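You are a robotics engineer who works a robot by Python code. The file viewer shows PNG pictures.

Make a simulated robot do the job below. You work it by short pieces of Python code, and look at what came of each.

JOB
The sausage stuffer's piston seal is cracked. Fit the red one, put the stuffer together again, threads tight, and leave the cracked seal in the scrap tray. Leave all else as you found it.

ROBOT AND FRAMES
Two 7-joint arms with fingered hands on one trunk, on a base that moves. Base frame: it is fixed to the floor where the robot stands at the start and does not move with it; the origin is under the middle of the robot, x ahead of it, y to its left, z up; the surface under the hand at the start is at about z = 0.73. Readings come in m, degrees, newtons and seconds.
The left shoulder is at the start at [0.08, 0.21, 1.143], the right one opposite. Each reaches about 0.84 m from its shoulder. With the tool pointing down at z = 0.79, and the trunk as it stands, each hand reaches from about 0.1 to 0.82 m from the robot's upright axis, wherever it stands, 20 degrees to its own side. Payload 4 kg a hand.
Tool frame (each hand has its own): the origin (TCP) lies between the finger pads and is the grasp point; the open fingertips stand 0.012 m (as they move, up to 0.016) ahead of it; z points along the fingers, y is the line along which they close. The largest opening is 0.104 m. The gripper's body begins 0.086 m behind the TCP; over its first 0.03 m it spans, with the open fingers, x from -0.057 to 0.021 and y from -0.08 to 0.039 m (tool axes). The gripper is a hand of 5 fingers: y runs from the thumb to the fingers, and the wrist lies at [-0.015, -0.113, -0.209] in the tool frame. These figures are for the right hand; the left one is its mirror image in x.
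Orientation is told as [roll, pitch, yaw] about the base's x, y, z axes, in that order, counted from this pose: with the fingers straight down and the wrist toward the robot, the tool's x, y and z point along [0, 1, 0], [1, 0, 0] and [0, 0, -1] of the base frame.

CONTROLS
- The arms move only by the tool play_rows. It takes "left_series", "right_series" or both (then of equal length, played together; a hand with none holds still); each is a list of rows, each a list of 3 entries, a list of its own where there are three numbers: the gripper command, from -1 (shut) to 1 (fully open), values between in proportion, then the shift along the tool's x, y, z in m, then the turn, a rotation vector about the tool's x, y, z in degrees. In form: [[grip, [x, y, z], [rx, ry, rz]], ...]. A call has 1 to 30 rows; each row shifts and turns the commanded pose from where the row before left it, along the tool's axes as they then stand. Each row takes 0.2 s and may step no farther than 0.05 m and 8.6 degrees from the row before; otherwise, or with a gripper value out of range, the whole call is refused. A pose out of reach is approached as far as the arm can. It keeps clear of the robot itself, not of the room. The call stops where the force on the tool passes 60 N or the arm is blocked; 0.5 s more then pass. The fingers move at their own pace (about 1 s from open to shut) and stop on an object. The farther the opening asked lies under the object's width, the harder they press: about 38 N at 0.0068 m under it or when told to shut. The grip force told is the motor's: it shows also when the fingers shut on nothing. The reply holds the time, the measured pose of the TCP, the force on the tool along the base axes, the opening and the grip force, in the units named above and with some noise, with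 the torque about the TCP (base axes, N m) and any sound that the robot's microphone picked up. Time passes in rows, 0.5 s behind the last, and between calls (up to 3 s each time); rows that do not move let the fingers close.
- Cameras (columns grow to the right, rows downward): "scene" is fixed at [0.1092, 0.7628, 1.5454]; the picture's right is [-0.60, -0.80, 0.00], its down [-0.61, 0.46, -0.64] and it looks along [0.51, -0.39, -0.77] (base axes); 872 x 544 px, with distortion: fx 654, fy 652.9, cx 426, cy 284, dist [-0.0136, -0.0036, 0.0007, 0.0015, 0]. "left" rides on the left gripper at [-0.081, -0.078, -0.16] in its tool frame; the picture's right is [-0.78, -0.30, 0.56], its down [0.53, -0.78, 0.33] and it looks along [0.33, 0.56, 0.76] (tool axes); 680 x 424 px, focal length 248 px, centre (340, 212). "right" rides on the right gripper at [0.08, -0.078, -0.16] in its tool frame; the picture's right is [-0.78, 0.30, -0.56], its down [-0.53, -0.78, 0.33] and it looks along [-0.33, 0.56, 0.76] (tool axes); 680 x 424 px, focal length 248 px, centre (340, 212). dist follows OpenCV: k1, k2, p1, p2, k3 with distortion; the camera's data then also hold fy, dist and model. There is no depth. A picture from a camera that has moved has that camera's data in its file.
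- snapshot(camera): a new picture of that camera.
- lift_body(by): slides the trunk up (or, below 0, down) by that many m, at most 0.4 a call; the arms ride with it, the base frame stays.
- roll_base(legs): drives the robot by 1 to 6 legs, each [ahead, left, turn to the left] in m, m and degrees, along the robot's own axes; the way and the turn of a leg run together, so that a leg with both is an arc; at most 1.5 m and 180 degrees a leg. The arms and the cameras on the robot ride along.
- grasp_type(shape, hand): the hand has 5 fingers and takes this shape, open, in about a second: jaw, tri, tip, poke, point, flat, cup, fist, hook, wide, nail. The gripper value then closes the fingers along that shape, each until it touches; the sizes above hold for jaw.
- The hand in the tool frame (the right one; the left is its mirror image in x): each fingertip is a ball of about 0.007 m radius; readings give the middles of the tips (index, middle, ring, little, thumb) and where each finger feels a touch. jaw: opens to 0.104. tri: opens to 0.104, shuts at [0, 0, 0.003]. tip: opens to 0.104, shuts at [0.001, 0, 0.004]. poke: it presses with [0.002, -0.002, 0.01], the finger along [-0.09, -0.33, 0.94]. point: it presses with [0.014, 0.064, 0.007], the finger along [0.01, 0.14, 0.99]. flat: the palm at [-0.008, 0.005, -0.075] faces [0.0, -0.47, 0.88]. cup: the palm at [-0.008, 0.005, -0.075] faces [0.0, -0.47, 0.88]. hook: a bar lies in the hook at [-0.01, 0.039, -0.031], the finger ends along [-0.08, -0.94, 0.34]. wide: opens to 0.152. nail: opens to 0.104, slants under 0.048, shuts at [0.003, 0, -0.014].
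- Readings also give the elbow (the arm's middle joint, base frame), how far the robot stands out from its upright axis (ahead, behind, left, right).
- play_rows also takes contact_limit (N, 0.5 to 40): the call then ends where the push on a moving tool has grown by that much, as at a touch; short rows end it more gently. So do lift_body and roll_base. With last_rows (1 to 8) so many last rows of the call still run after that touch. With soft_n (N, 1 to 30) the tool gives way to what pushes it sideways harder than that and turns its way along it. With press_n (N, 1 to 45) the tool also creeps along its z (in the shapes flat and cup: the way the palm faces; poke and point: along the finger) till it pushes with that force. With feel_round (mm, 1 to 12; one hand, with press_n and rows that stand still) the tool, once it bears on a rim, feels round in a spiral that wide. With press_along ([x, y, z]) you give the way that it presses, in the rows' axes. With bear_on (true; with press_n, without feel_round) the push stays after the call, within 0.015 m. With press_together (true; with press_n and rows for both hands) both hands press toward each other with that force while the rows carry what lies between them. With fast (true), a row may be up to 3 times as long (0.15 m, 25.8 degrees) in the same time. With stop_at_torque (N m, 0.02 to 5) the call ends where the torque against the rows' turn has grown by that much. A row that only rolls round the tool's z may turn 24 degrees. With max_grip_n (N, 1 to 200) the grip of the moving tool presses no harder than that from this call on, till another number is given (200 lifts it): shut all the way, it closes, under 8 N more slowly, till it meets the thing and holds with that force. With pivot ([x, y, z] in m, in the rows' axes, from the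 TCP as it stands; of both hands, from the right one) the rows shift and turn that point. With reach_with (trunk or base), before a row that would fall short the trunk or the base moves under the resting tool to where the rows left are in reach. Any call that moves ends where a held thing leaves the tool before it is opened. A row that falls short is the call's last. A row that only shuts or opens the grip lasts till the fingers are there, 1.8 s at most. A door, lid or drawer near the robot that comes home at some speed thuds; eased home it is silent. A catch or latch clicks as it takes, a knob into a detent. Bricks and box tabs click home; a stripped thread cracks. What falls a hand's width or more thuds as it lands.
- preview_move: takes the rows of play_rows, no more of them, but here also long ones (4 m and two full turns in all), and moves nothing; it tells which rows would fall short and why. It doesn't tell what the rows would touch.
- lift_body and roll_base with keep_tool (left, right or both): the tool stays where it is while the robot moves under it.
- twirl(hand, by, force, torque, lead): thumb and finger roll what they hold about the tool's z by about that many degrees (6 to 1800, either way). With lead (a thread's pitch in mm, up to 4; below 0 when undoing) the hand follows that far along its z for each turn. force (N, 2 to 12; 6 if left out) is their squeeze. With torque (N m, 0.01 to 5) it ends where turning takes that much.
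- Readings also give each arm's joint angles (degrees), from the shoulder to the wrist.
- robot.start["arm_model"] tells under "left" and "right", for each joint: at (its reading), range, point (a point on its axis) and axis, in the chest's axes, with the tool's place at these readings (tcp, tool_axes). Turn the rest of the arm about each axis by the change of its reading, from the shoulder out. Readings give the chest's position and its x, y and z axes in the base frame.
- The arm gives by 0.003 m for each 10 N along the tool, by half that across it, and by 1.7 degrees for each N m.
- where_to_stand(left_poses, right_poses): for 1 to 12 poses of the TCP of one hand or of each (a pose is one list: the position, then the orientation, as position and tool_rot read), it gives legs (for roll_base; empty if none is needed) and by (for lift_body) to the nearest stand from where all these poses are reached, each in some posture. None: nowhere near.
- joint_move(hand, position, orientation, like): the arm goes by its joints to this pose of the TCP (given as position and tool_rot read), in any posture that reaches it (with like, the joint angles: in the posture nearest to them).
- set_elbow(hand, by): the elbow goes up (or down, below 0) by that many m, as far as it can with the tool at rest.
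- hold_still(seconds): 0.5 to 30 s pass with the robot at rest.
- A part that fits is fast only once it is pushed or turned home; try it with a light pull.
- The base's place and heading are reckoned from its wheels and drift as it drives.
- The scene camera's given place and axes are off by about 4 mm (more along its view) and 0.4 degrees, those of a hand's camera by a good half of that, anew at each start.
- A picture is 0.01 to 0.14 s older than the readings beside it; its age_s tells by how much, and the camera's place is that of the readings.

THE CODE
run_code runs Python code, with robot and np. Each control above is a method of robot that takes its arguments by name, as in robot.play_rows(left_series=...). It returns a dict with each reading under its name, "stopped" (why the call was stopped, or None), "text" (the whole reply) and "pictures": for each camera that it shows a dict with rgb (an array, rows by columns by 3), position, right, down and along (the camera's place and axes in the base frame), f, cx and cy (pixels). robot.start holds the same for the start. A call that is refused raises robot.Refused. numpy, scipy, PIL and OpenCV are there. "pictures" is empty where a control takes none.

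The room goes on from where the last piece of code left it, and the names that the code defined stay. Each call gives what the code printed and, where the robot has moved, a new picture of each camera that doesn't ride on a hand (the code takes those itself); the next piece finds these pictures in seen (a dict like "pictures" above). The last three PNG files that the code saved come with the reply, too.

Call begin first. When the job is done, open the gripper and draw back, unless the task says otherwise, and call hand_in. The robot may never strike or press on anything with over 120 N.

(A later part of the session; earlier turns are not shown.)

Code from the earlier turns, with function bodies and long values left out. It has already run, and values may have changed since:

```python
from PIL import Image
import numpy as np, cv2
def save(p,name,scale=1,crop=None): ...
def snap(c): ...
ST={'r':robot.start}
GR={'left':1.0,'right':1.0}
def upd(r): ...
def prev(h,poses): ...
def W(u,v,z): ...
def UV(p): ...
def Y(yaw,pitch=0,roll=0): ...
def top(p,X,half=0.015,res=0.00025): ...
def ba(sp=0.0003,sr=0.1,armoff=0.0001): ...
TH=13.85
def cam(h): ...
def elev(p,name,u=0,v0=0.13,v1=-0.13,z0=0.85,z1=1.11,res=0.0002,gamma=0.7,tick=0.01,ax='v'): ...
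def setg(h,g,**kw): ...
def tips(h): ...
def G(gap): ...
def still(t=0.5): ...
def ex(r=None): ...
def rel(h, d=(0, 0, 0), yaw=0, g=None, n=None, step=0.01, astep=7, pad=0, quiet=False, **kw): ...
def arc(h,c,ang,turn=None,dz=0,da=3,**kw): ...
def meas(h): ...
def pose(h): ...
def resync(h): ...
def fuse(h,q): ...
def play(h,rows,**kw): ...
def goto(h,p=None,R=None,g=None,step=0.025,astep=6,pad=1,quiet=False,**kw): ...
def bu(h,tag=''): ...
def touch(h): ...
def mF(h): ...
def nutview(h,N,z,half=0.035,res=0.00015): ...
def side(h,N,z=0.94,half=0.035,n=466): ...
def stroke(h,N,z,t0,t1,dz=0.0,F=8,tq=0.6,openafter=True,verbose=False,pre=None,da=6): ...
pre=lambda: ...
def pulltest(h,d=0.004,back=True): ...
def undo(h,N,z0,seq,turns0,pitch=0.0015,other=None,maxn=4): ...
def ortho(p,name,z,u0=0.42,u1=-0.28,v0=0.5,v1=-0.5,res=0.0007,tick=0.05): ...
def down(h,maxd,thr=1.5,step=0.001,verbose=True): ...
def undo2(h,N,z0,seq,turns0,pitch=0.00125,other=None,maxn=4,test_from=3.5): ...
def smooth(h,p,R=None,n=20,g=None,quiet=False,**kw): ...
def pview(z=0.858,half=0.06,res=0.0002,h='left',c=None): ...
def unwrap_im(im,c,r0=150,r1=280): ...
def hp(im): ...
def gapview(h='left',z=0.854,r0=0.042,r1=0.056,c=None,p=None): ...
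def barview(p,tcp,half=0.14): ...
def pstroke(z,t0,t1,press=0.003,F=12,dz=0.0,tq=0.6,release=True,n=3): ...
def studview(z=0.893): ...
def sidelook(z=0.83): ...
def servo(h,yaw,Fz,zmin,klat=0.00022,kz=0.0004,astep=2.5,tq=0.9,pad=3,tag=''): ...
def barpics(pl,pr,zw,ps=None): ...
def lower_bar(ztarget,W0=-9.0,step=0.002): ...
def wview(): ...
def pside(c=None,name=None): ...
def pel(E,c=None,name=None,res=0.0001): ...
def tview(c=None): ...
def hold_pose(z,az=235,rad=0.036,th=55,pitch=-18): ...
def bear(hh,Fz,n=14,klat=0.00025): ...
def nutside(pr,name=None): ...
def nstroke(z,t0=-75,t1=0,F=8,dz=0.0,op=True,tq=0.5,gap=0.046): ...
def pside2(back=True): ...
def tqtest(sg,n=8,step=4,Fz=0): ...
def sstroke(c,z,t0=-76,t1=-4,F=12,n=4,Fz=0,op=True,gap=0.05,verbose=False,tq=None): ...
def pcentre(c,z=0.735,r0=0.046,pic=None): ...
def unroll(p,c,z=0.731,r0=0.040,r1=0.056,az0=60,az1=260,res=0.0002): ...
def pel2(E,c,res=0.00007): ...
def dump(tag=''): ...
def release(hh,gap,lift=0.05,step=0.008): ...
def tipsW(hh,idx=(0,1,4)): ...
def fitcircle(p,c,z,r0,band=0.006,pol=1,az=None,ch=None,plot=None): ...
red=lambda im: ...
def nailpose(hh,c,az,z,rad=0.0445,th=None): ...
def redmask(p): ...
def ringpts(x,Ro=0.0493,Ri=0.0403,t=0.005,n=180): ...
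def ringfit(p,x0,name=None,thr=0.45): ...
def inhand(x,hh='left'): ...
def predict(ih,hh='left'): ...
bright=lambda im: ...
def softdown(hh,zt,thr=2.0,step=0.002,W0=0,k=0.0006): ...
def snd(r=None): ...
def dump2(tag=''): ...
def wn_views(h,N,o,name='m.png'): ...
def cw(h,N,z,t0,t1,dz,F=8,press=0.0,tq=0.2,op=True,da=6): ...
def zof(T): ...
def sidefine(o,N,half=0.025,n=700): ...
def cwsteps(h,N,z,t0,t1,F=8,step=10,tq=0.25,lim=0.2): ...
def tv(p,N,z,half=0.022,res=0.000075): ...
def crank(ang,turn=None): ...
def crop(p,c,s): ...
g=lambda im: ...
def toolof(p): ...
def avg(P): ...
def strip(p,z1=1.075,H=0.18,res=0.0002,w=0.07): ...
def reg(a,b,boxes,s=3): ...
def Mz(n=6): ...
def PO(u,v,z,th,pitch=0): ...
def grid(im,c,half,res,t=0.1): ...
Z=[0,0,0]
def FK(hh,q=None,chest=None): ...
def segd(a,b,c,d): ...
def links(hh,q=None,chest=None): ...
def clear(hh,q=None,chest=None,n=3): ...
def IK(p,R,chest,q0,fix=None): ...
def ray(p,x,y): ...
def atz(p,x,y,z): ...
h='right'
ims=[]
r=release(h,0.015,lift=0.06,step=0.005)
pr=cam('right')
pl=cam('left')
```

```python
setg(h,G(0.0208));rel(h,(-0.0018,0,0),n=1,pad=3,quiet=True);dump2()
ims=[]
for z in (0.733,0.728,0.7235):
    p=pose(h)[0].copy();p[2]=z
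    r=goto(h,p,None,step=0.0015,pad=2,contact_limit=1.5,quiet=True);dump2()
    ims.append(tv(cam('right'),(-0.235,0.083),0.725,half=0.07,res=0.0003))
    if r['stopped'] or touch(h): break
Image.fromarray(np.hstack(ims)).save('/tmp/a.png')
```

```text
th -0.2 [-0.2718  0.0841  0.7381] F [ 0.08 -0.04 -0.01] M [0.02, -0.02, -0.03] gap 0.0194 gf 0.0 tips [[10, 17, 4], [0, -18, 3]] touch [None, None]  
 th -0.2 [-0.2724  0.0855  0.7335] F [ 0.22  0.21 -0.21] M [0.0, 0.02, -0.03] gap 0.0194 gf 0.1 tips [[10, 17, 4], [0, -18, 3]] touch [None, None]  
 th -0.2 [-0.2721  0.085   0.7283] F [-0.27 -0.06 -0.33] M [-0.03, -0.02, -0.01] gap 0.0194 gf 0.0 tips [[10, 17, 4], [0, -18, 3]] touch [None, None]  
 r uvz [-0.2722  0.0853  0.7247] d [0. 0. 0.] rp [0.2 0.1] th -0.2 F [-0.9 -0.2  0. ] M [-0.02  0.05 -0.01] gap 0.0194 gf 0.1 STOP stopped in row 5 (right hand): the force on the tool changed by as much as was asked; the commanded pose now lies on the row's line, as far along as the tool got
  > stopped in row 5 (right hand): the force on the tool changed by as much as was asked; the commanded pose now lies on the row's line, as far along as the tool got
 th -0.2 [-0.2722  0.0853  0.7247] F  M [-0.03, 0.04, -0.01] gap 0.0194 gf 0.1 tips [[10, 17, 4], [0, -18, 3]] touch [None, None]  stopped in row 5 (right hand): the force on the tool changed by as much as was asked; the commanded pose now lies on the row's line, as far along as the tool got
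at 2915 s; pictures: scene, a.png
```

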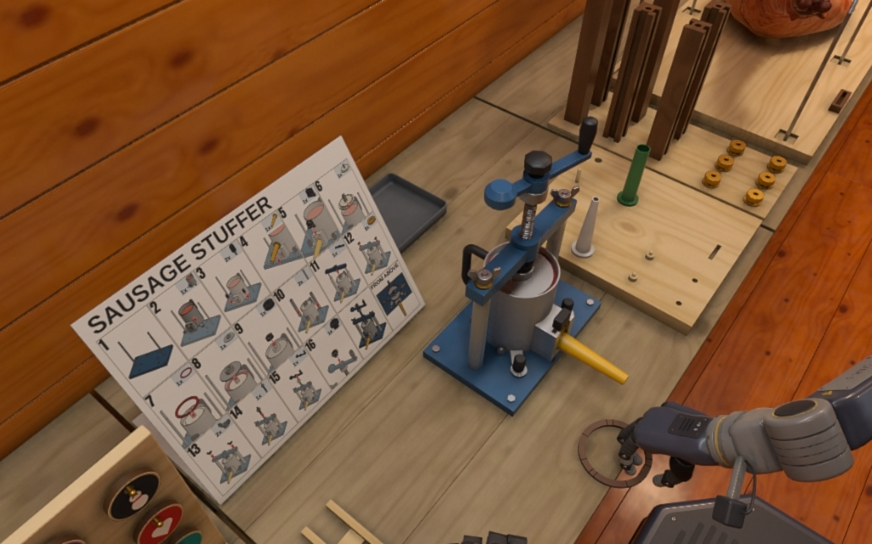

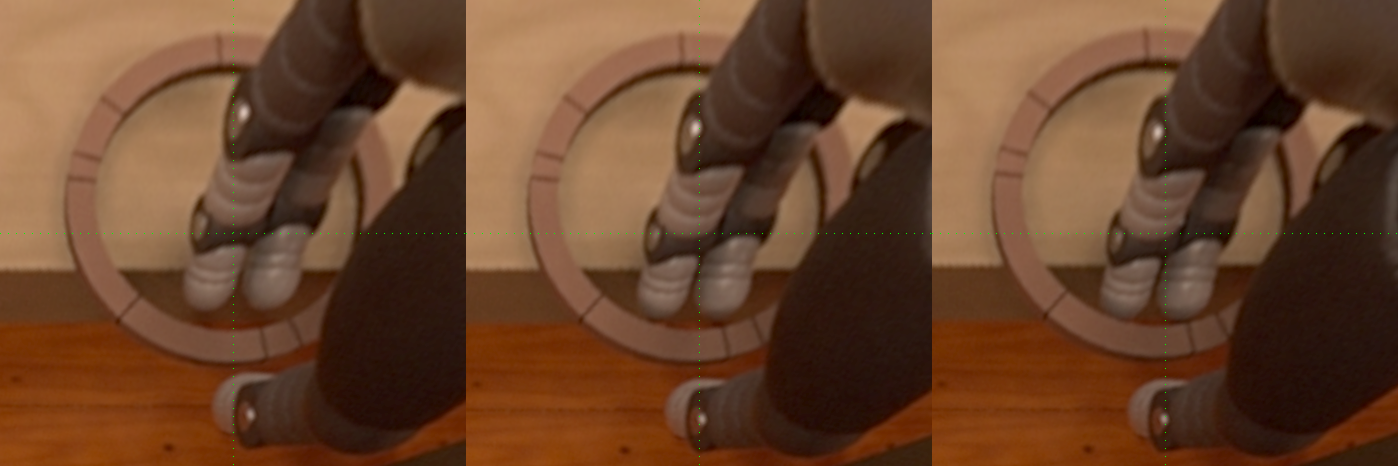

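```python
rel(h,(0.0008,0,-0.0013),n=1,pad=3,quiet=True);dump2()
setg(h,-1,max_grip_n=6);still(0.5);dump2();print(touch(h))
i1=tv(cam('right'),(-0.235,0.083),0.725,half=0.07,res=0.0003)
setg(h,-1,max_grip_n=12);still(0.8);dump2();print(touch(h))
r1=cam('right');i2=tv(r1,(-0.235,0.083),0.725,half=0.07,res=0.0003)
Image.fromarray(np.hstack([i1,i2])).save('/tmp/a.png')
save(cam('left'),'/tmp/b.png',5,(370,150,490,250))
```

```text
th -0.2 [-0.2719  0.0847  0.7255] F [-0.5   0.34  2.46] M [-0.01, -0.1, -0.04] gap 0.0194 gf 0.1 tips [[10, 17, 4], [0, -18, 3]] touch [None, None]  
 th -0.2 [-0.2723  0.0843  0.7253] F [ 0.32 -0.13 -0.1 ] M [0.02, -0.01, -0.01] gap 0.0051 gf 5.8 tips [[9, 10, 4], [0, -11, 3]] touch [[10, 4, 3], [0, -5, 2]]  
[[0.0096, 0.0037, 0.0032], [-0.0087, 0.0036, 0.0046], None, None, [0.0004, -0.0052, 0.0023]]
 th -0.2 [-0.2723  0.0843  0.7253] F [-0.17 -0.12 -0.07] M [-0.02, 0.02, 0.02] gap 0.0047 gf 12.5 tips [[9, 9, 4], [0, -10, 4]] touch [[11, 4, 4], [1, -5, 3]]  
[[0.0108, 0.004, 0.0035], [-0.01, 0.004, 0.0036], None, None, [0.0009, -0.0046, 0.003]]
at 2919 s; pictures: scene, a.png, b.png
```

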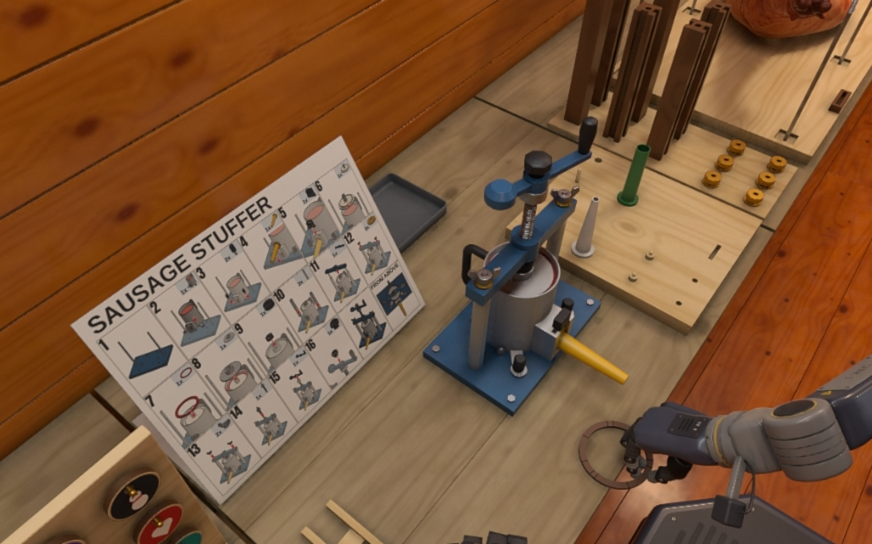

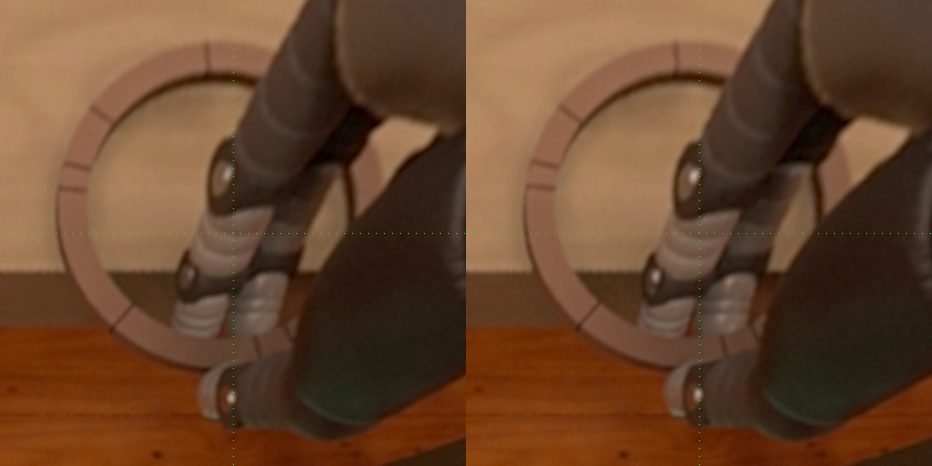

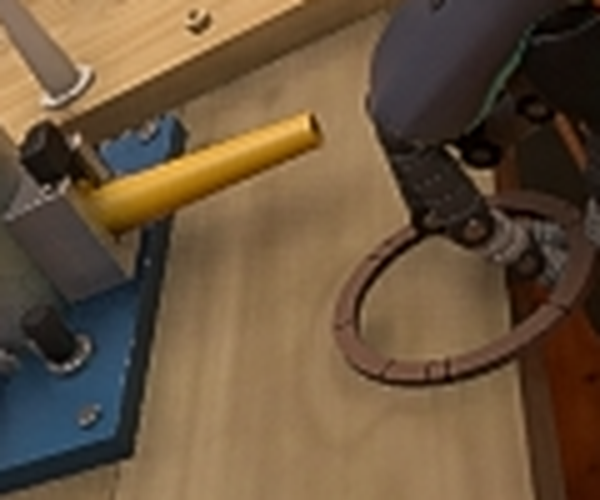

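```python
rel(h,(0,0,0.015),step=0.003,pad=1,quiet=True);dump2()
smooth(h,W(-0.225,0.10,0.742),Y(0),n=12,quiet=True);dump2()
RS=[cam('right')]
rows=[]
for d in ([0,0,-0.012],[0,0,0.012],[0,0,-0.012],[0,0,0.012],[0.012,0,0],[-0.012,0,0],[0,-0.012,0],[0,0.012,0]): rows+=[[-1,d,Z],[-1,Z,Z]]
r=play(h,rows+[[-1,Z,Z]]*2);dump2();RS.append(cam('right'))
for i in range(2):
    still(12);dump2();RS.append(cam('right'))
print(touch(h))
Image.fromarray(np.hstack([crop(p,(270,150,390,320),3) for p in RS])).save('/tmp/a.png')
save(cam('left'),'/tmp/b.png',5,(360,150,490,260))
```

```text
th -0.2 [-0.2716  0.085   0.7392] F  M [-0.03, 0.0, 0.05] gap 0.0047 gf 12.4 tips [[9, 9, 4], [0, -10, 4]] touch [[10, 4, 3], [0, -4, 3]]  
 th -0.2 [-0.2245  0.0992  0.7418] F  M [0.0, 0.0, 0.0] gap 0.0048 gf 11.9 tips [[9, 9, 4], [0, -10, 4]] touch [[10, 2, 3], [1, -6, 3]]  
 th -0.2 [-0.225   0.099   0.7418] F [ 0.09  0.03 -0.02] M [0.02, 0.0, 0.01] gap 0.0048 gf 12.4 tips [[9, 9, 4], [0, -10, 4]] touch [[10, 3, 3], [1, -5, 2]]  
 th -0.2 [-0.225   0.099   0.7417] F [ 0.01 -0.02 -0.14] M [-0.02, -0.02, 0.03] gap 0.0029 gf 12.3 tips [[8, 8, 4], [0, -10, 4]] touch [[9, 3, 4], [1, -5, 3]]  
 th -0.2 [-0.225   0.099   0.7417] F [ 0.04 -0.02 -0.16] M [0.01, 0.03, 0.02] gap 0.0028 gf 11.5 tips [[8, 8, 4], [0, -11, 3]] touch [[10, 3, 4], [1, -6, 2]]  
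[[0.0101, 0.0026, 0.0044], [-0.0087, 0.0036, 0.003], None, None, [0.0014, -0.0056, 0.0025]]
at 2950 s; pictures: scene, a.png, b.png
```

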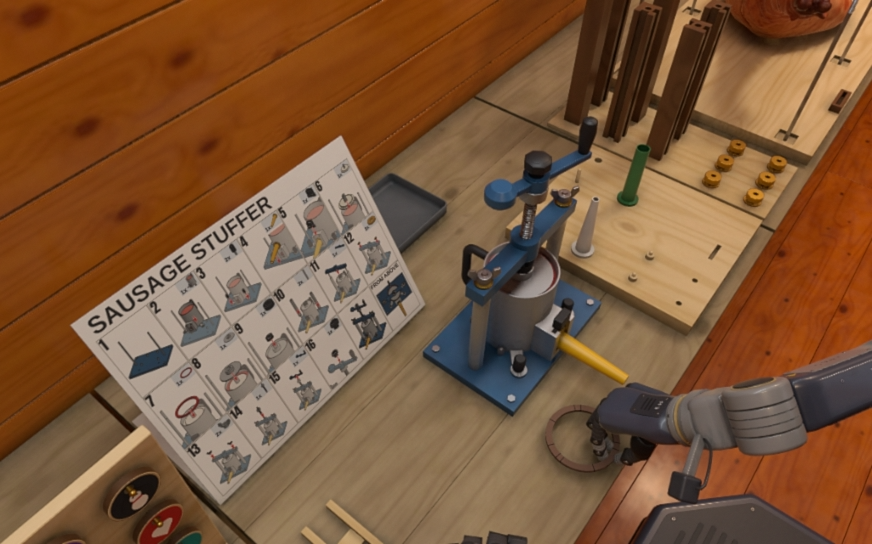

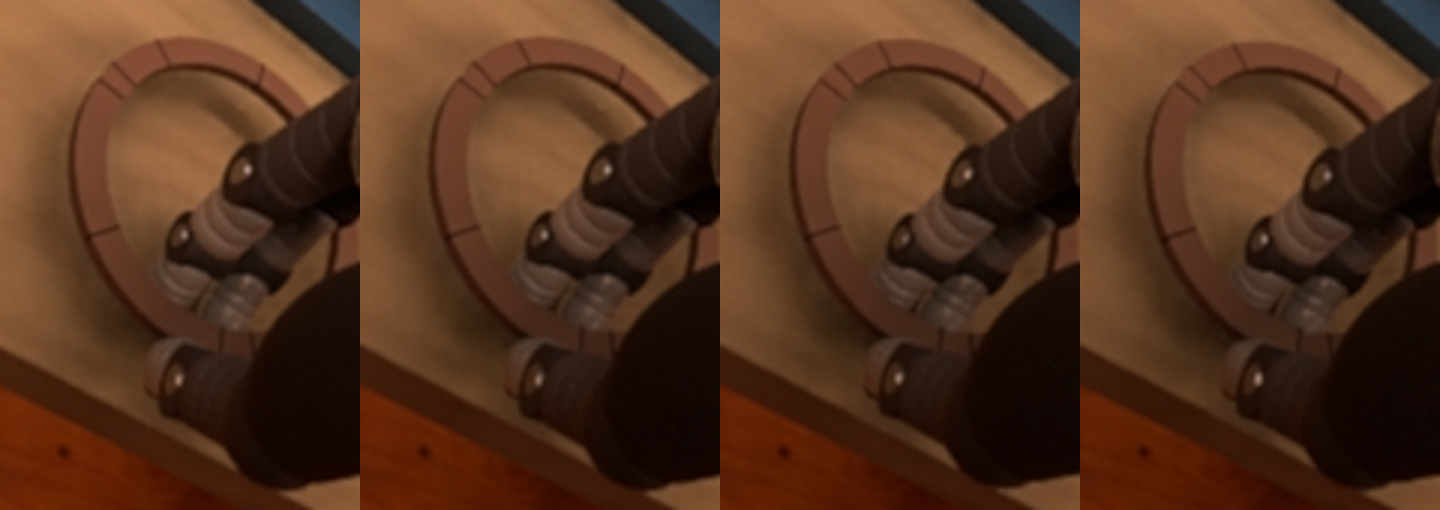

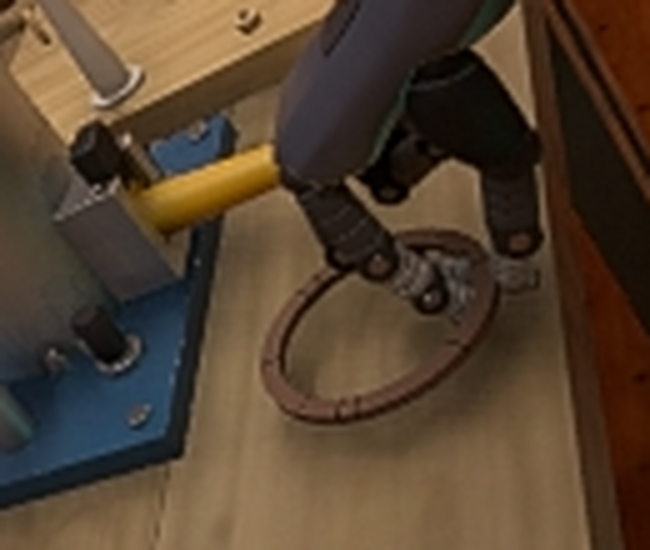

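```python
r=prev(h,[(W(-0.225,0.099,0.85),Y(0)),(W(-0.215,-0.08,0.85),Y(5)),(W(-0.20,-0.24,0.85),Y(15))])
if 'every row' in r['text']:
    smooth(h,W(-0.225,0.099,0.85),Y(0),n=12,quiet=True)
    smooth(h,W(-0.20,-0.24,0.85),Y(15),n=28,quiet=True);dump2()
    print(ST['r']['right_joint angles'],UV(ST['r']['right_elbow']).round(3),clear('right'))
    save(cam('right'),'/tmp/a.png',1.3)
```

```text
every row is in reach
right fingertips at the last pose, as now bent (base frame): [[0.376, 0.024, 0.846], [0.386, 0.009, 0.847], [0.381, -0.011, 0.915], [0.386, -0.022, 0.92], [0.364, 0.008, 0.847]]
 th 15.3 [-0.199  -0.2401  0.8497] F  M [-0.03, -0.01, 0.01] gap 0.0031 gf 11.8 tips [[8, 8, 4], [0, -11, 3]] touch [[10, 3, 4], [1, -6, 2]]  
[-56.6, -19.3, 58.0, 129.4, 22.0, -80.8, -5.4] [-0.559 -0.337  0.905] [(0.141, 'hand', 'white'), (0.15, 'hand', 'green'), (0.178, 'hand', 'bar')]
at 2959 s; pictures: scene, a.png
```

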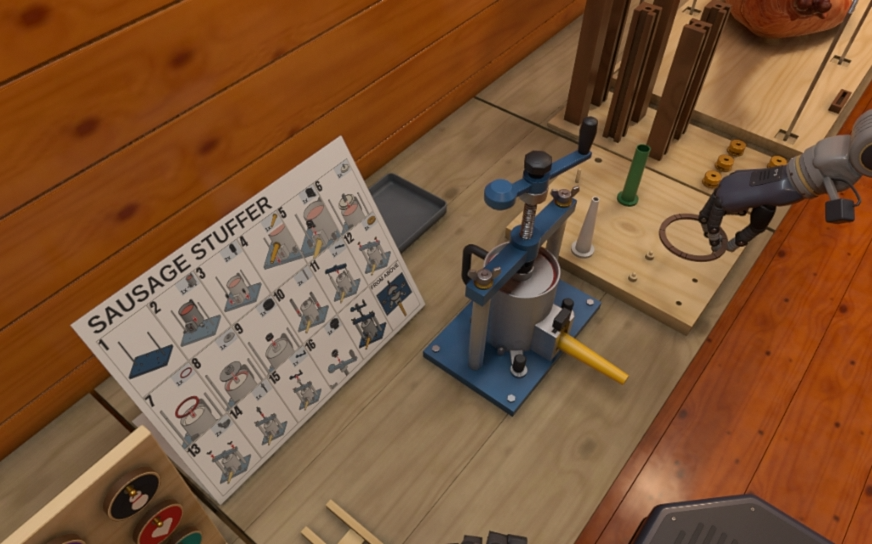

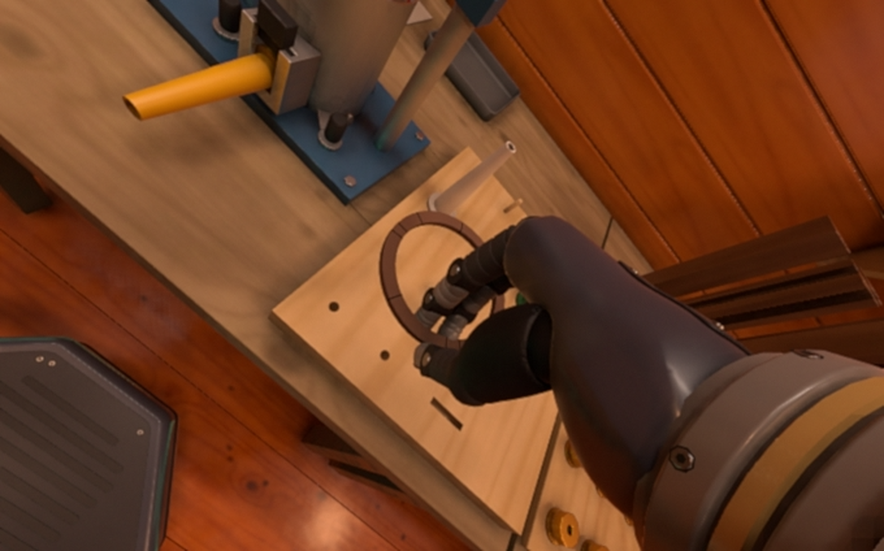

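```python
r=upd(robot.lift_body(by=0.2));resync('left');resync('right');print(r['stopped']);dump2()
r=upd(robot.roll_base(legs=[[0.13,-0.02,0]]));resync('left');resync('right');print(r['stopped'],r['robot x, y, heading'],snd());dump2()
print(clear('right'),clear('left'),UV(r['chest position']))
pl=cam('left');save(pl,'/tmp/a.png',1.5)
```

```text
None
 th 15.3 [-0.1982 -0.2409  1.0492] F  M [-0.03, 0.01, 0.01] gap 0.0031 gf 11.8 tips [[8, 8, 4], [0, -11, 3]] touch [[10, 3, 3], [1, -6, 2]]  
None [0.1025, 0.133, 14.4] 
 th 15.3 [-0.0678 -0.2591  1.0489] F  M [-0.05, 0.02, -0.01] gap 0.0037 gf 12.3 tips [[8, 8, 4], [0, -11, 3]] touch [[9, 3, 3], [0, -6, 3]]  
[(0.148, 'hand', 'handle'), (0.163, 'hand', 'post1'), (0.189, 'hand', 'bar')] [(0.339, 'hand', 'bar'), (0.363, 'hand', 'spindle'), (0.424, 'upper', 'spindle')] [-0.4326 -0.0586  1.3832]
at 2964 s; pictures: scene, a.png
```

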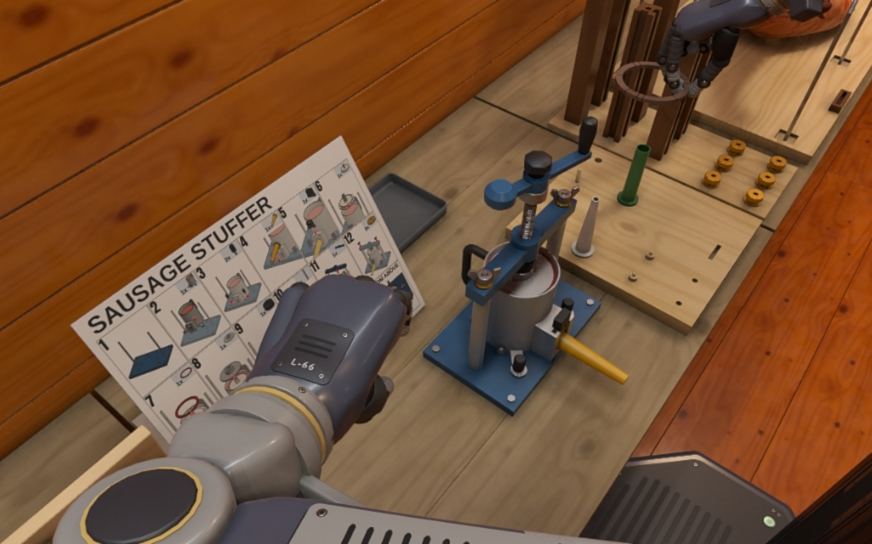

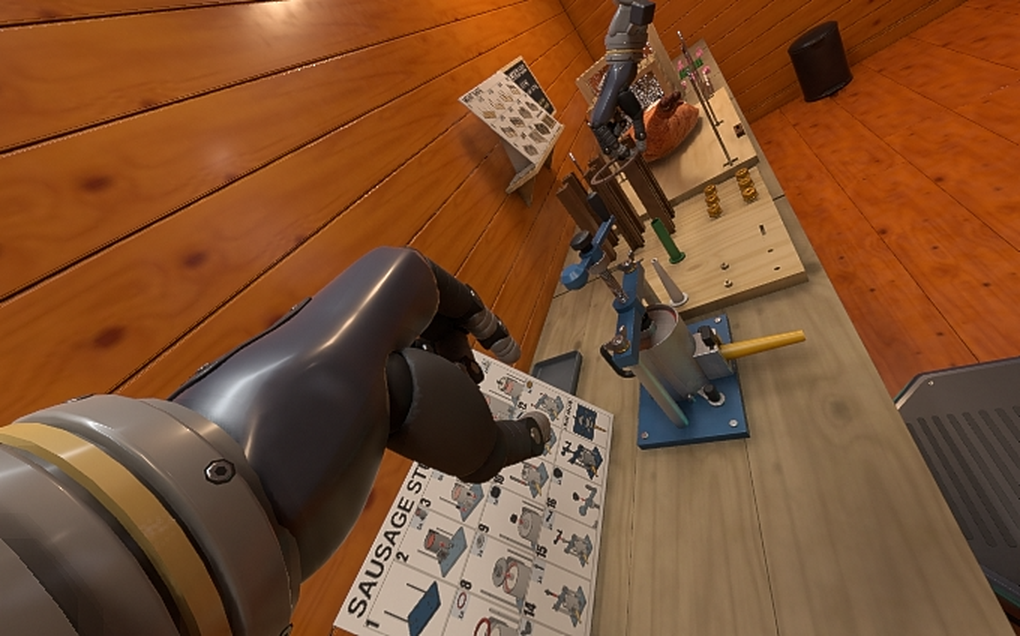

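```python
r=upd(robot.roll_base(legs=[[0.12,-0.005,0]]));resync('left');resync('right');print(r['stopped'],r['robot x, y, heading'],snd());dump2()
print(clear('right'),clear('left'),UV(r['chest position']),r['right_joint angles'],UV(r['right_elbow']))
pr=cam('right');save(pr,'/tmp/a.png',1.5)
grid(top(pr,W(0.15,-0.15,0.745),0.28,0.0007),(0.15,-0.15),0.28,0.0007).save('/tmp/b.png')
t=np.array([0.302,-0.065])-0.046*np.array([np.cos(np.radians(45)),np.sin(np.radians(45))]);print(t)
prev(h,[(W(0.2,-0.22,1.05),Y(25,-3)),(W(*t,1.05),Y(45,-3)),(W(*t,0.83),Y(45,-3))])
```

```text
None [0.2169, 0.1544, 13.7] 
 th 15.3 [ 0.0544 -0.2618  1.0495] F  M [0.0, 0.06, 0.02] gap 0.0035 gf 12.5 tips [[8, 8, 4], [0, -11, 3]] touch [[9, 1, 3], [2, -6, 4]]  
[(0.144, 'cam', 'handle'), (0.156, 'hand', 'post2'), (0.159, 'hand', 'post1')] [(0.331, 'hand', 'bar'), (0.346, 'upper', 'spindle'), (0.355, 'hand', 'spindle')] [-0.3099 -0.0607  1.384 ] [-56.6, -19.0, 58.0, 129.3, 21.8, -80.9, -5.6] [-0.3061 -0.355   1.1045]
[ 0.2695 -0.0975]
every row is in reach
right fingertips at the last pose, as now bent (base frame): [[0.79, 0.274, 0.827], [0.807, 0.266, 0.828], [0.811, 0.243, 0.895], [0.821, 0.235, 0.9], [0.789, 0.254, 0.827]]
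at 2966 s; pictures: scene, a.png, b.png
```

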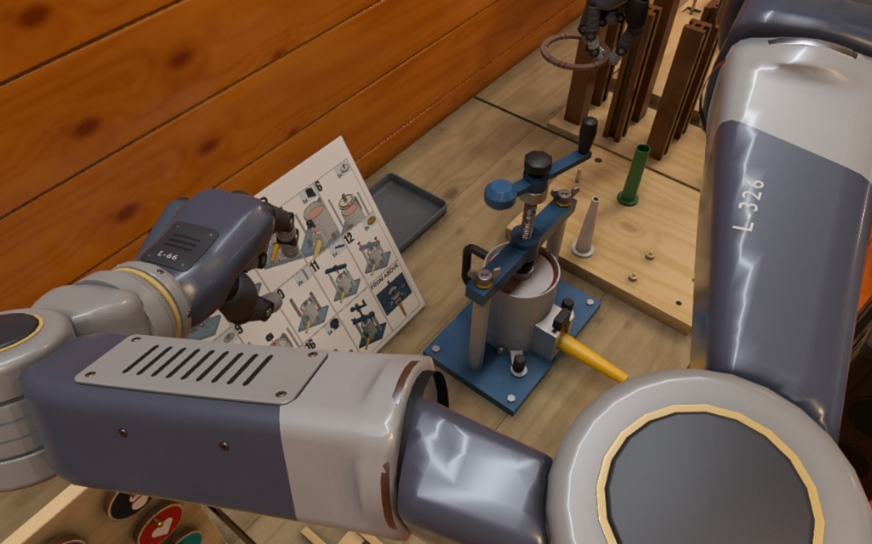

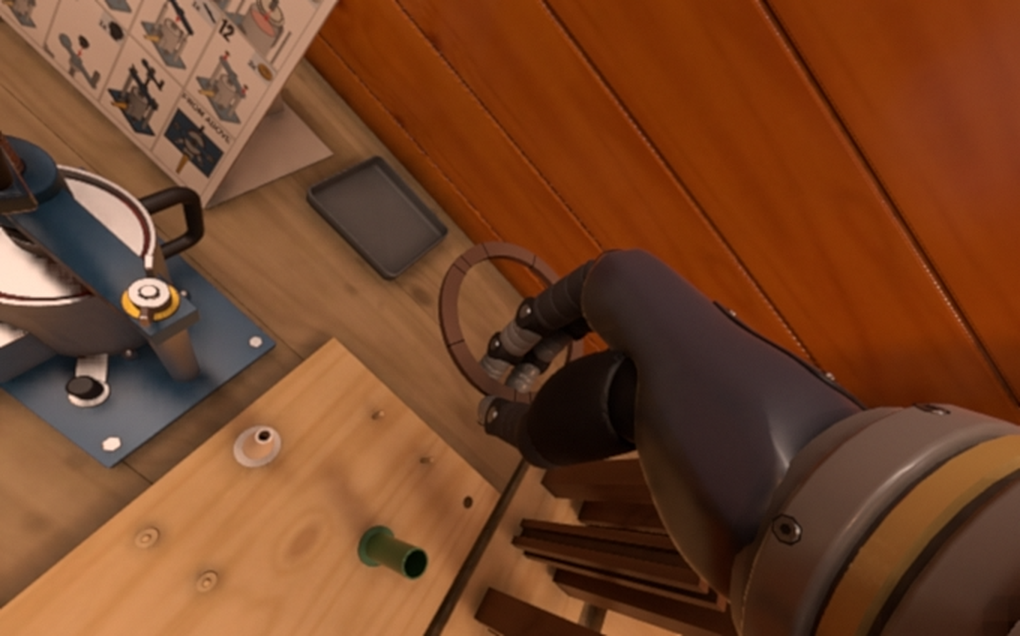

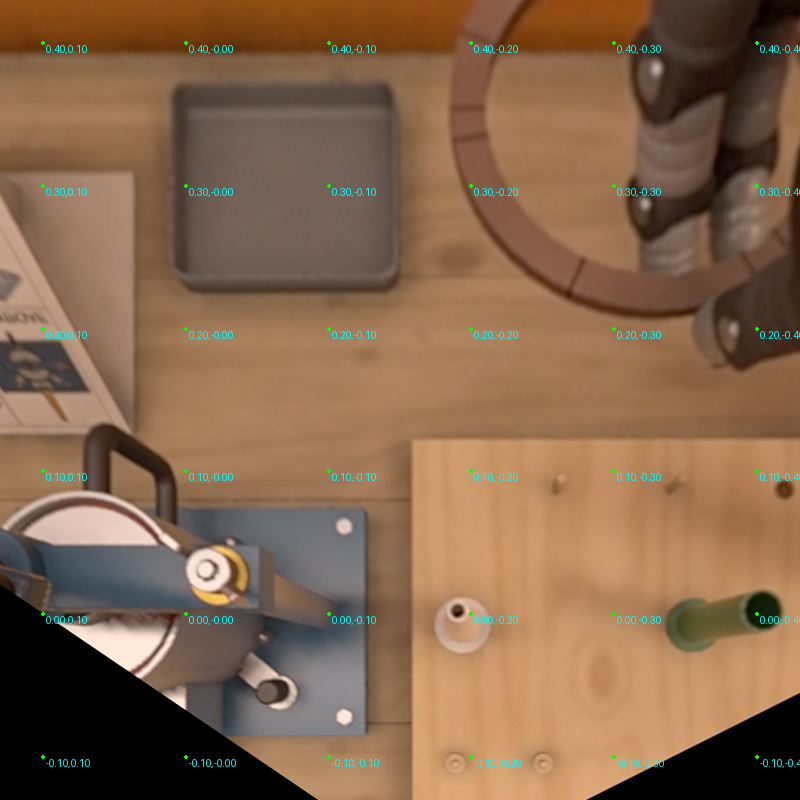

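```python
TC=np.array([0.302,-0.069]);t=TC-0.046*np.array([np.cos(np.radians(45)),np.sin(np.radians(45))])
def stat():
    r=ST['r'];print(UV(meas(h)[0]).round(3),r['right_joint angles'],'elbow',UV(r['right_elbow']).round(3),'chest',r['chest position'][2],clear('right'),'gap',r['right_finger_gap'],r['stopped'] or '')
for p,R in [(W(0.14,-0.24,1.05),Y(25,-2)),(W(0.21,-0.2,1.04),Y(35,-3)),(W(0.25,-0.14,1.02),Y(45,-3)),(W(*t,1.0),Y(45,-3))]:
    r=smooth(h,p,R,n=12,quiet=True);stat()
    if r['stopped'] or clear('right')[0][0]<0.05: break
pr=cam('right');save(pr,'/tmp/a.png',1.5)
```

```text
[ 0.138 -0.241  1.05 ] [-51.7, 18.9, 69.0, 113.0, 9.1, -91.2, -42.9] elbow [-0.193 -0.19   1.095] chest 1.3823 [(0.117, 'elbow', 'handle'), (0.133, 'upper', 'handle'), (0.135, 'fore2', 'handle')] gap 0.0035 
[ 0.209 -0.199  1.04 ] [-40.6, 31.6, 58.6, 95.4, 5.1, -87.6, -53.8] elbow [-0.131 -0.163  1.121] chest 1.3823 [(0.061, 'elbow', 'handle'), (0.073, 'upper', 'handle'), (0.082, 'fore2', 'handle')] gap 0.0043 
[ 0.25  -0.139  1.021] [-38.2, 38.5, 54.0, 79.8, 3.6, -82.2, -59.5] elbow [-0.105 -0.152  1.141] chest 1.3825 [(0.046, 'elbow', 'handle'), (0.053, 'upper', 'handle'), (0.061, 'fore2', 'handle')] gap 0.0043
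at 2974 s; pictures: scene, a.png
```

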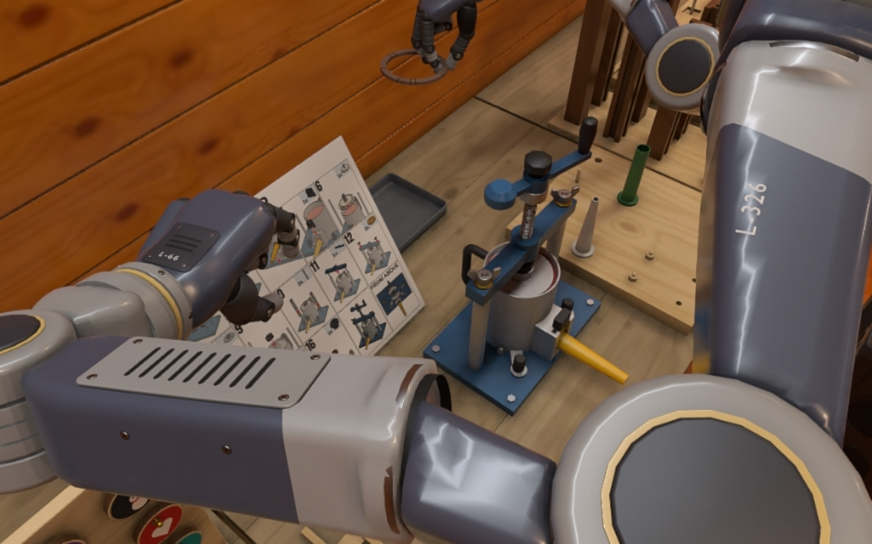

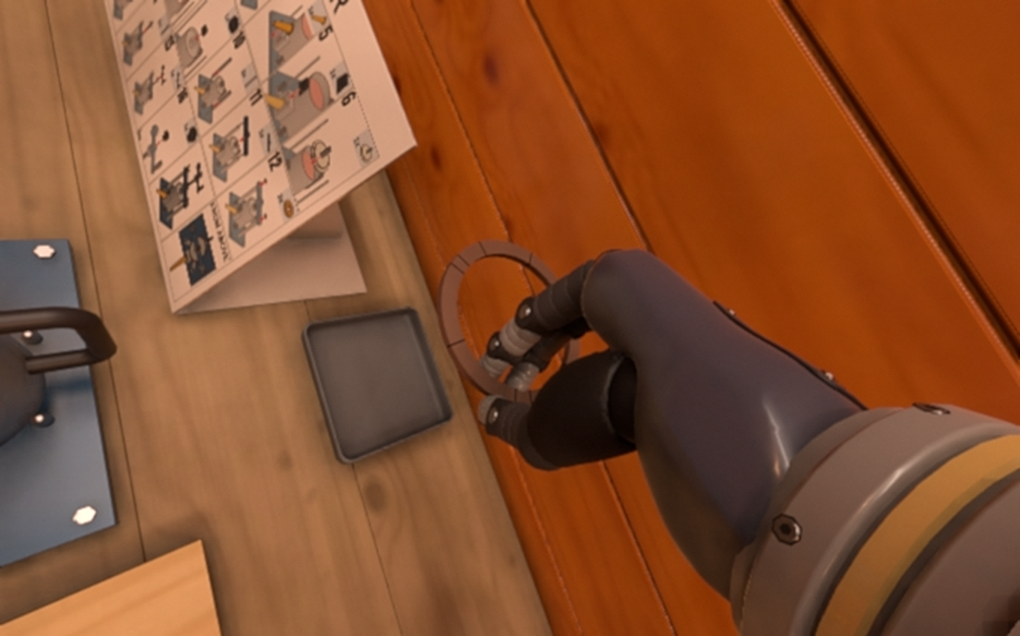

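```python
r=ST['r'];q0=np.array(r['right_joint angles']);ch=(np.array(r['chest position']),np.array(r['chest axes']));p_,R_=meas(h)
q=q0
for j3 in (54,35,20,0,-20,-45):
    q,e=IK(p_,R_,ch,q,j3);print(q.round(0),'%.3f'%e,links('right',q,ch)['upper'][1].round(3),clear('right',q,ch,2))
r=upd(robot.set_elbow(hand='right',by=-0.06));resync('right');stat();print(r['text'][:300])
```

```text
[-38.  39.  54.  79.   3. -82. -59.] 0.000 [-0.103 -0.148  1.141] [(0.046, 'elbow', 'handle'), (0.052, 'upper', 'handle')]
[-28.  33.  35.  79.  12. -81. -51.] 0.000 [-0.107 -0.192  1.121] [(0.062, 'elbow', 'handle'), (0.078, 'upper', 'handle')]
[-18.  30.  20.  79.  18. -79. -45.] 0.000 [-0.107 -0.223  1.114] [(0.083, 'elbow', 'handle'), (0.102, 'upper', 'handle')]
[ -4.  29.   0.  79.  25. -77. -39.] 0.000 [-0.106 -0.261  1.11 ] [(0.113, 'elbow', 'handle'), (0.131, 'fore2', 'handle')]
[  9.  30. -20.  79.  32. -74. -33.] 0.000 [-0.101 -0.299  1.114] [(0.125, 'elbow', 'post1'), (0.145, 'upper', 'post1')]
[ 25.  35. -45.  79.  41. -68. -24.] 0.000 [-0.09  -0.351  1.13 ] [(0.09, 'elbow', 'post1'), (0.104, 'upper', 'post1')]
[ 0.25  -0.14   1.021] [-23.8, 31.2, 28.9, 79.7, 15.0, -80.3, -48.5] elbow [-0.111 -0.209  1.117] chest 1.3825 [(0.07, 'elbow', 'handle'), (0.088, 'upper', 'handle'), (0.093, 'fore2', 'handle')] gap 0.0043 
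time_s: 2975.2
left_position: [0.4559, 0.6479, 1.1483]
left_tool_rot: [-0.4, -29.8, -55.8]
left_wrist_force: [-0.7, 0.0, -0.9]
left_moment: [0.01, -0.01, 0.0]
left_finger_gap: 0.028
left_gripper_force: 0.1
left_shape: tip
left_fingertips: [[0.0002, 0.0222, 0.0048], [0.0093, -0.0048, -0.0469], [0.025
at 2975 s; pictures: scene
```

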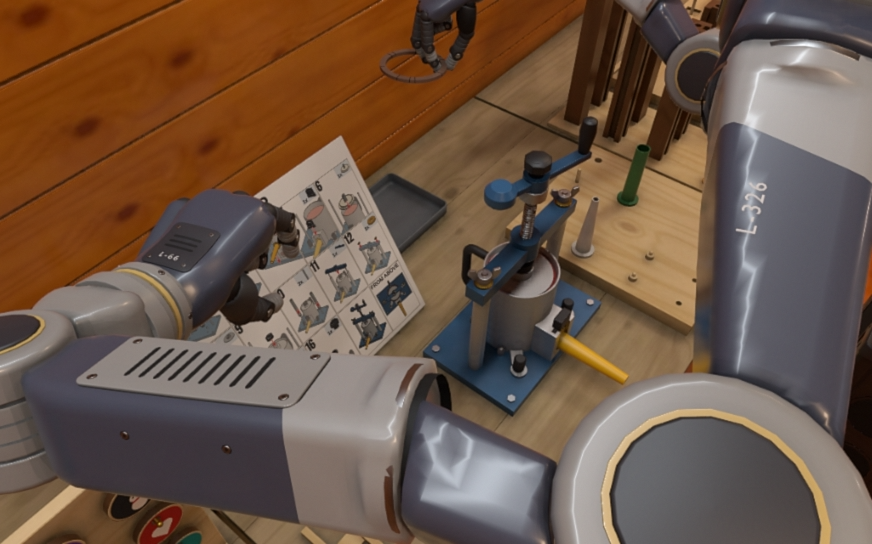

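```python
r=ST['r']
r=upd(robot.joint_move(hand='right',position=W(0.25,-0.14,1.021).tolist(),orientation=[0,-3,TH+45],like=[12,31,-25,79,34,-73,-31]));resync('right');resync('left');stat();dump2()
r=smooth(h,W(*t,0.99),Y(45,-3),n=10,quiet=True);stat()
prev(h,[(W(*t,0.81),Y(45,-3))])
pr=cam('right');save(pr,'/tmp/a.png',1.5)
```

```text
[ 0.25  -0.14   1.021] [12.0, 30.3, -24.0, 79.9, 33.1, -72.9, -31.6] elbow [-0.104 -0.307  1.114] chest 1.3825 [(0.118, 'elbow', 'post1'), (0.138, 'upper', 'post1'), (0.148, 'fore2', 'post1')] gap 0.0002 
 th 44.8 [ 0.2497 -0.1398  1.0208] F  M [-0.01, 0.02, -0.03] gap 0.0002 gf 9.1 tips [[9, 4, 4], [0, -6, 4]] touch [None, None]  
[ 0.27  -0.1    0.989] [6.1, 33.1, -24.9, 69.8, 32.6, -64.6, -30.2] elbow [-0.085 -0.293  1.123] chest 1.3825 [(0.112, 'hand', 'board'), (0.123, 'elbow', 'post1'), (0.139, 'elbow', 'handle')] gap 0.0002 
every row is in reach
right fingertips at the last pose, as now bent (base frame): [[0.788, 0.264, 0.807], [0.805, 0.254, 0.808], [0.813, 0.239, 0.876], [0.822, 0.231, 0.881], [0.793, 0.255, 0.808]]
at 2980 s; pictures: scene, a.png
```

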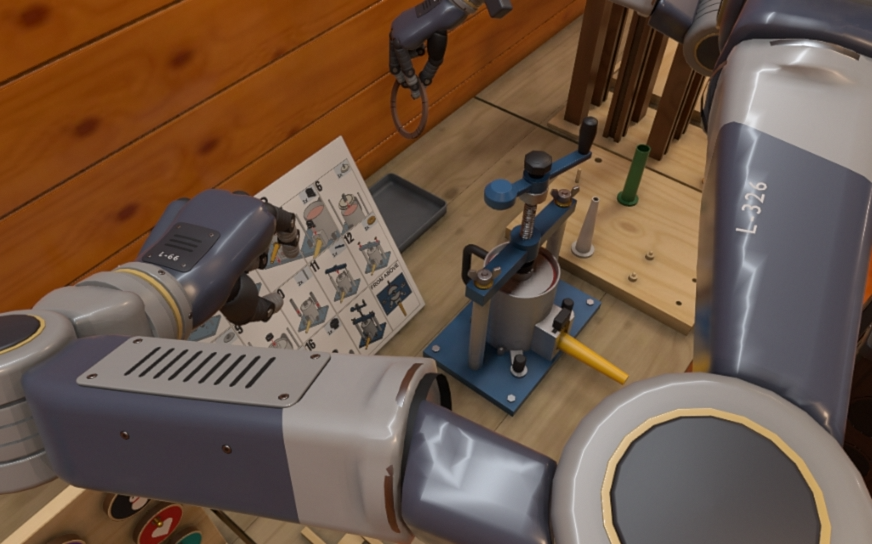

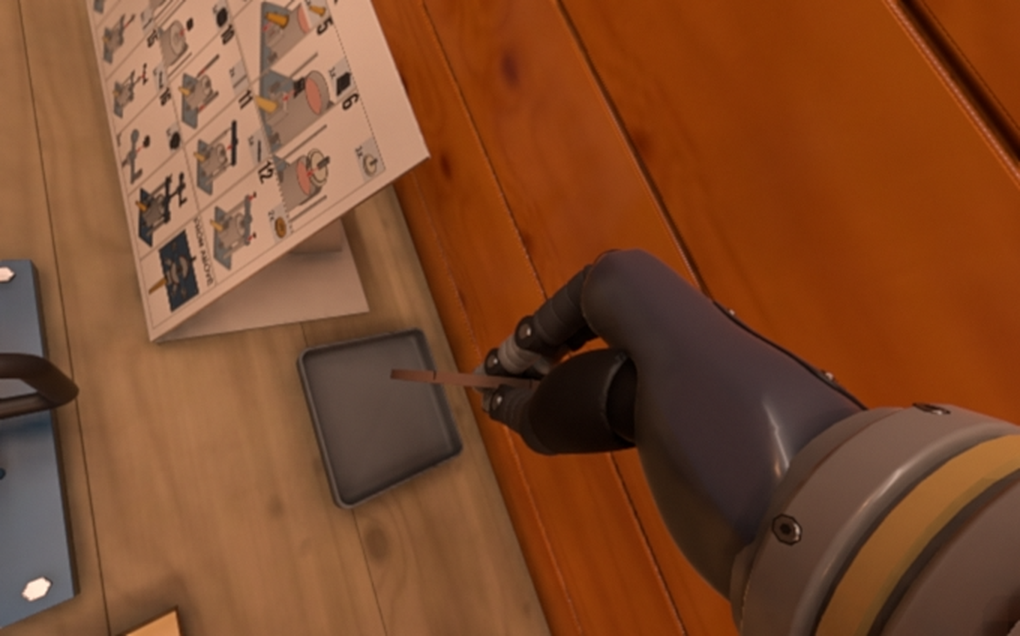

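```python
ps=snap('scene');pl=cam('left');pr=cam('right')
Image.fromarray(np.hstack([g(crop(ps,(370,20,460,150),6)),g(crop(pr,(250,190,380,320),6))])).save('/tmp/a.png')
save(pl,'/tmp/b.png',1.5)
print(ST['r']['right_fingertips'],touch(h),ST['r']['right_gripper_force'])
```

```text
[[0.009, 0.0019, 0.0039], [-0.0102, 0.001, 0.003], [-0.0245, -0.0037, -0.0656], [-0.0378, -0.0061, -0.0719], [-0.0007, -0.0037, 0.0029]] [[0.0075, 0.0014, -0.0098], None, None, None, [0.0042, -0.0049, -0.0163]] 12.2
at 2980 s; pictures: a.png, b.png
```

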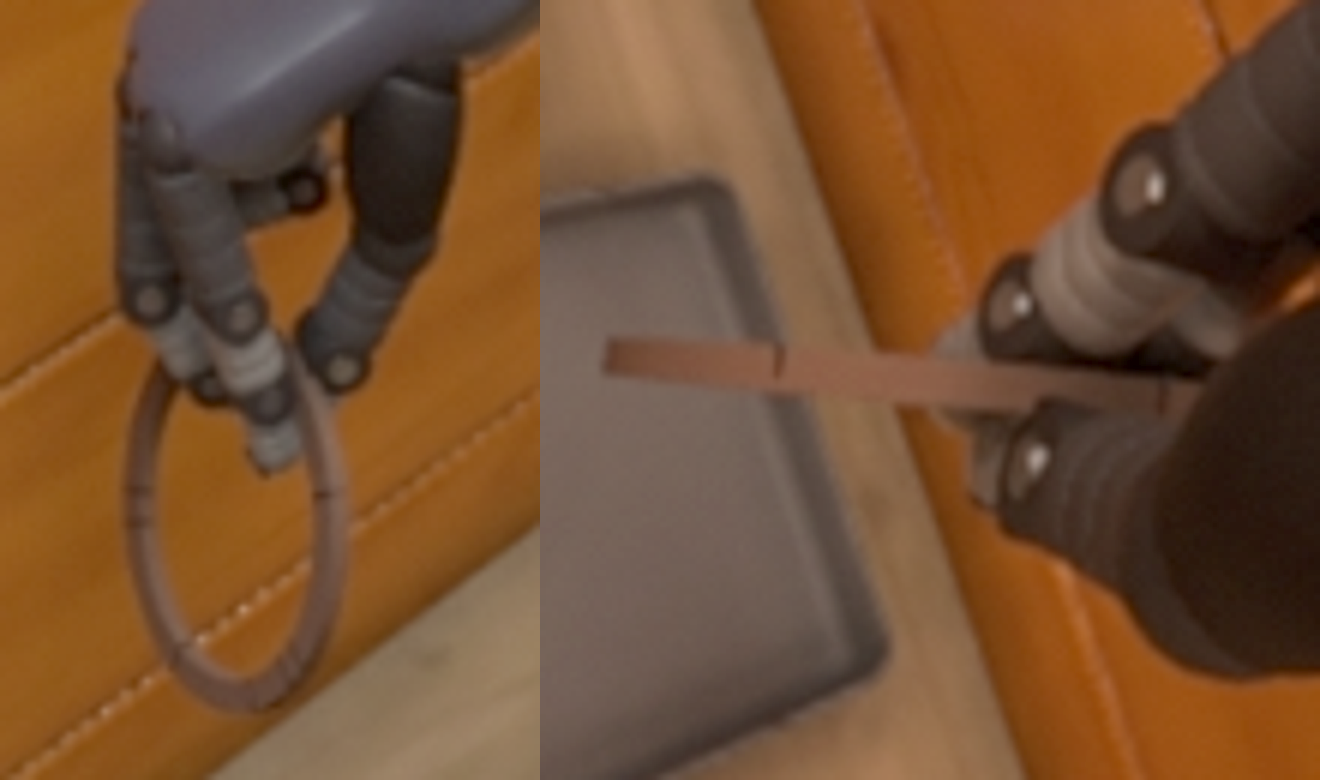

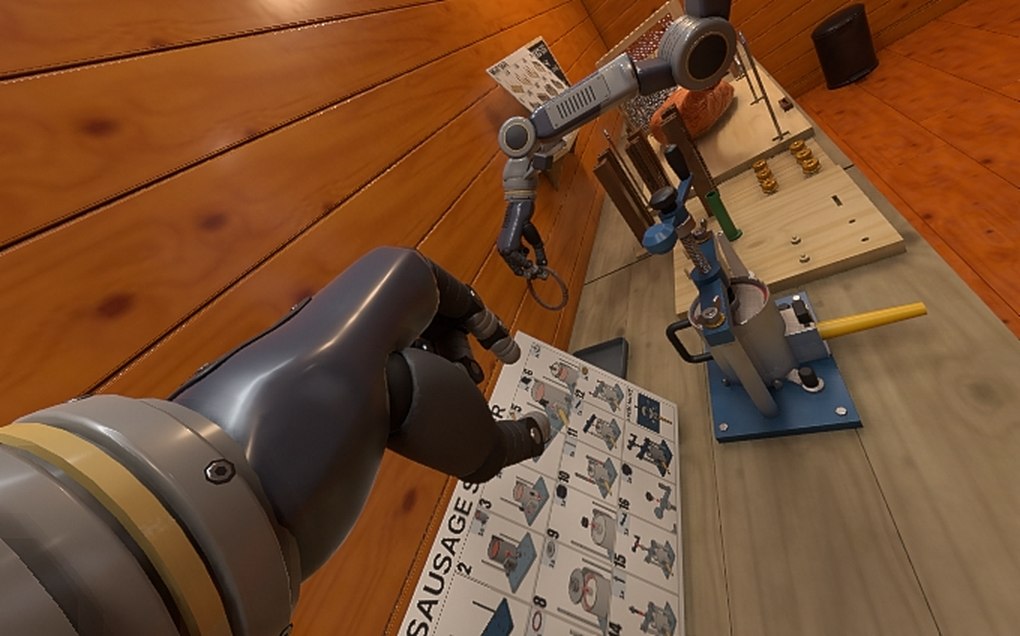

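```python
d45=np.array([np.cos(np.radians(45)),np.sin(np.radians(45))])
r=upd(robot.lift_body(by=-0.09));resync('left');resync('right');stat()
ch=(np.array(r['chest position']),np.array(r['chest axes']));q0=np.array(r['right_joint angles'])
for a_,z in [(0.0,0.80),(-0.02,0.77),(-0.045,0.733)]:
    for j3 in (10,-25):
        q,e=IK(W(*(TC+a_*d45),z),Y(45,-3),ch,q0,j3);print(a_,z,q.round(0),'%.3f'%e,clear('right',q,ch,2))
r=prev(h,[(W(*(TC-0.005*d45),0.86),Y(45,-3)),(W(*(TC-0.002*d45),0.80),Y(45,-3)),(W(*(TC-0.045*d45),0.733),Y(45,-3))])
if 'every row' in r['text']:
    for p in [W(*(TC-0.01*d45),0.86),W(*(TC-0.003*d45),0.815)]:
        r=smooth(h,p,Y(45,-3),n=10,quiet=True);stat()
        if r['stopped'] or clear('right')[0][0]<0.035: break
ps=snap('scene');pr=cam('right');save(pr,'/tmp/a.png',1.5);save(ps,'/tmp/b.png',5,(340,90,500,260))
```

```text
[ 0.269 -0.102  0.901] [6.5, 33.3, -25.5, 69.8, 32.9, -64.5, -30.0] elbow [-0.085 -0.298  1.032] chest 1.2944 [(0.106, 'elbow', 'post1'), (0.108, 'elbow', 'green'), (0.111, 'upper', 'green')] gap 0.0002 
0.0 0.8 [-17.  39.  10.  38.  23. -47. -49.] 0.000 [(0.058, 'elbow', 'handle'), (0.073, 'fore2', 'handle')]
0.0 0.8 [ -3.  40. -25.  38.  41. -42. -39.] 0.000 [(0.092, 'cam', 'board'), (0.102, 'fore', 'bar')]
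-0.02 0.77 [-15.  36.  10.  37.  27. -44. -54.] 0.000 [(0.069, 'elbow', 'handle'), (0.072, 'fore', 'bar')]
-0.02 0.77 [ -2.  37. -25.  37.  43. -39. -44.] 0.000 [(0.093, 'fore', 'bar'), (0.096, 'cam', 'cyl')]
-0.045 0.733 [-13.  34.  10.  34.  31. -40. -61.] 0.000 [(0.067, 'fore', 'bar'), (0.073, 'fore2', 'bar')]
-0.045 0.733 [ -0.  34. -25.  34.  48. -35. -52.] 0.000 [(0.076, 'cam', 'cyl'), (0.086, 'fore', 'bar')]
every row is in reach
right fingertips at the last pose, as now bent (base frame): [[0.789, 0.266, 0.729], [0.805, 0.256, 0.73], [0.813, 0.241, 0.798], [0.823, 0.233, 0.803], [0.794, 0.257, 0.729]]
[ 0.295 -0.076  0.86 ] [0.9, 37.6, -25.3, 55.1, 34.5, -54.3, -31.2] elbow [-0.061 -0.281  1.045] chest 1.2944 [(0.105, 'hand', 'board'), (0.112, 'elbow', 'post1'), (0.113, 'cam', 'board')] gap 0.0002 
[ 0.3   -0.072  0.814] [-1.7, 38.5, -24.6, 44.7, 37.8, -46.1, -36.2] elbow [-0.06  -0.276  1.048] chest 1.2944 [(0.1, 'cam', 'board'), (0.106, 'fore', 'bar'), (0.109, 'fore2', 'bar')] gap 0.0002
at 2986 s; pictures: scene, a.png, b.png
```

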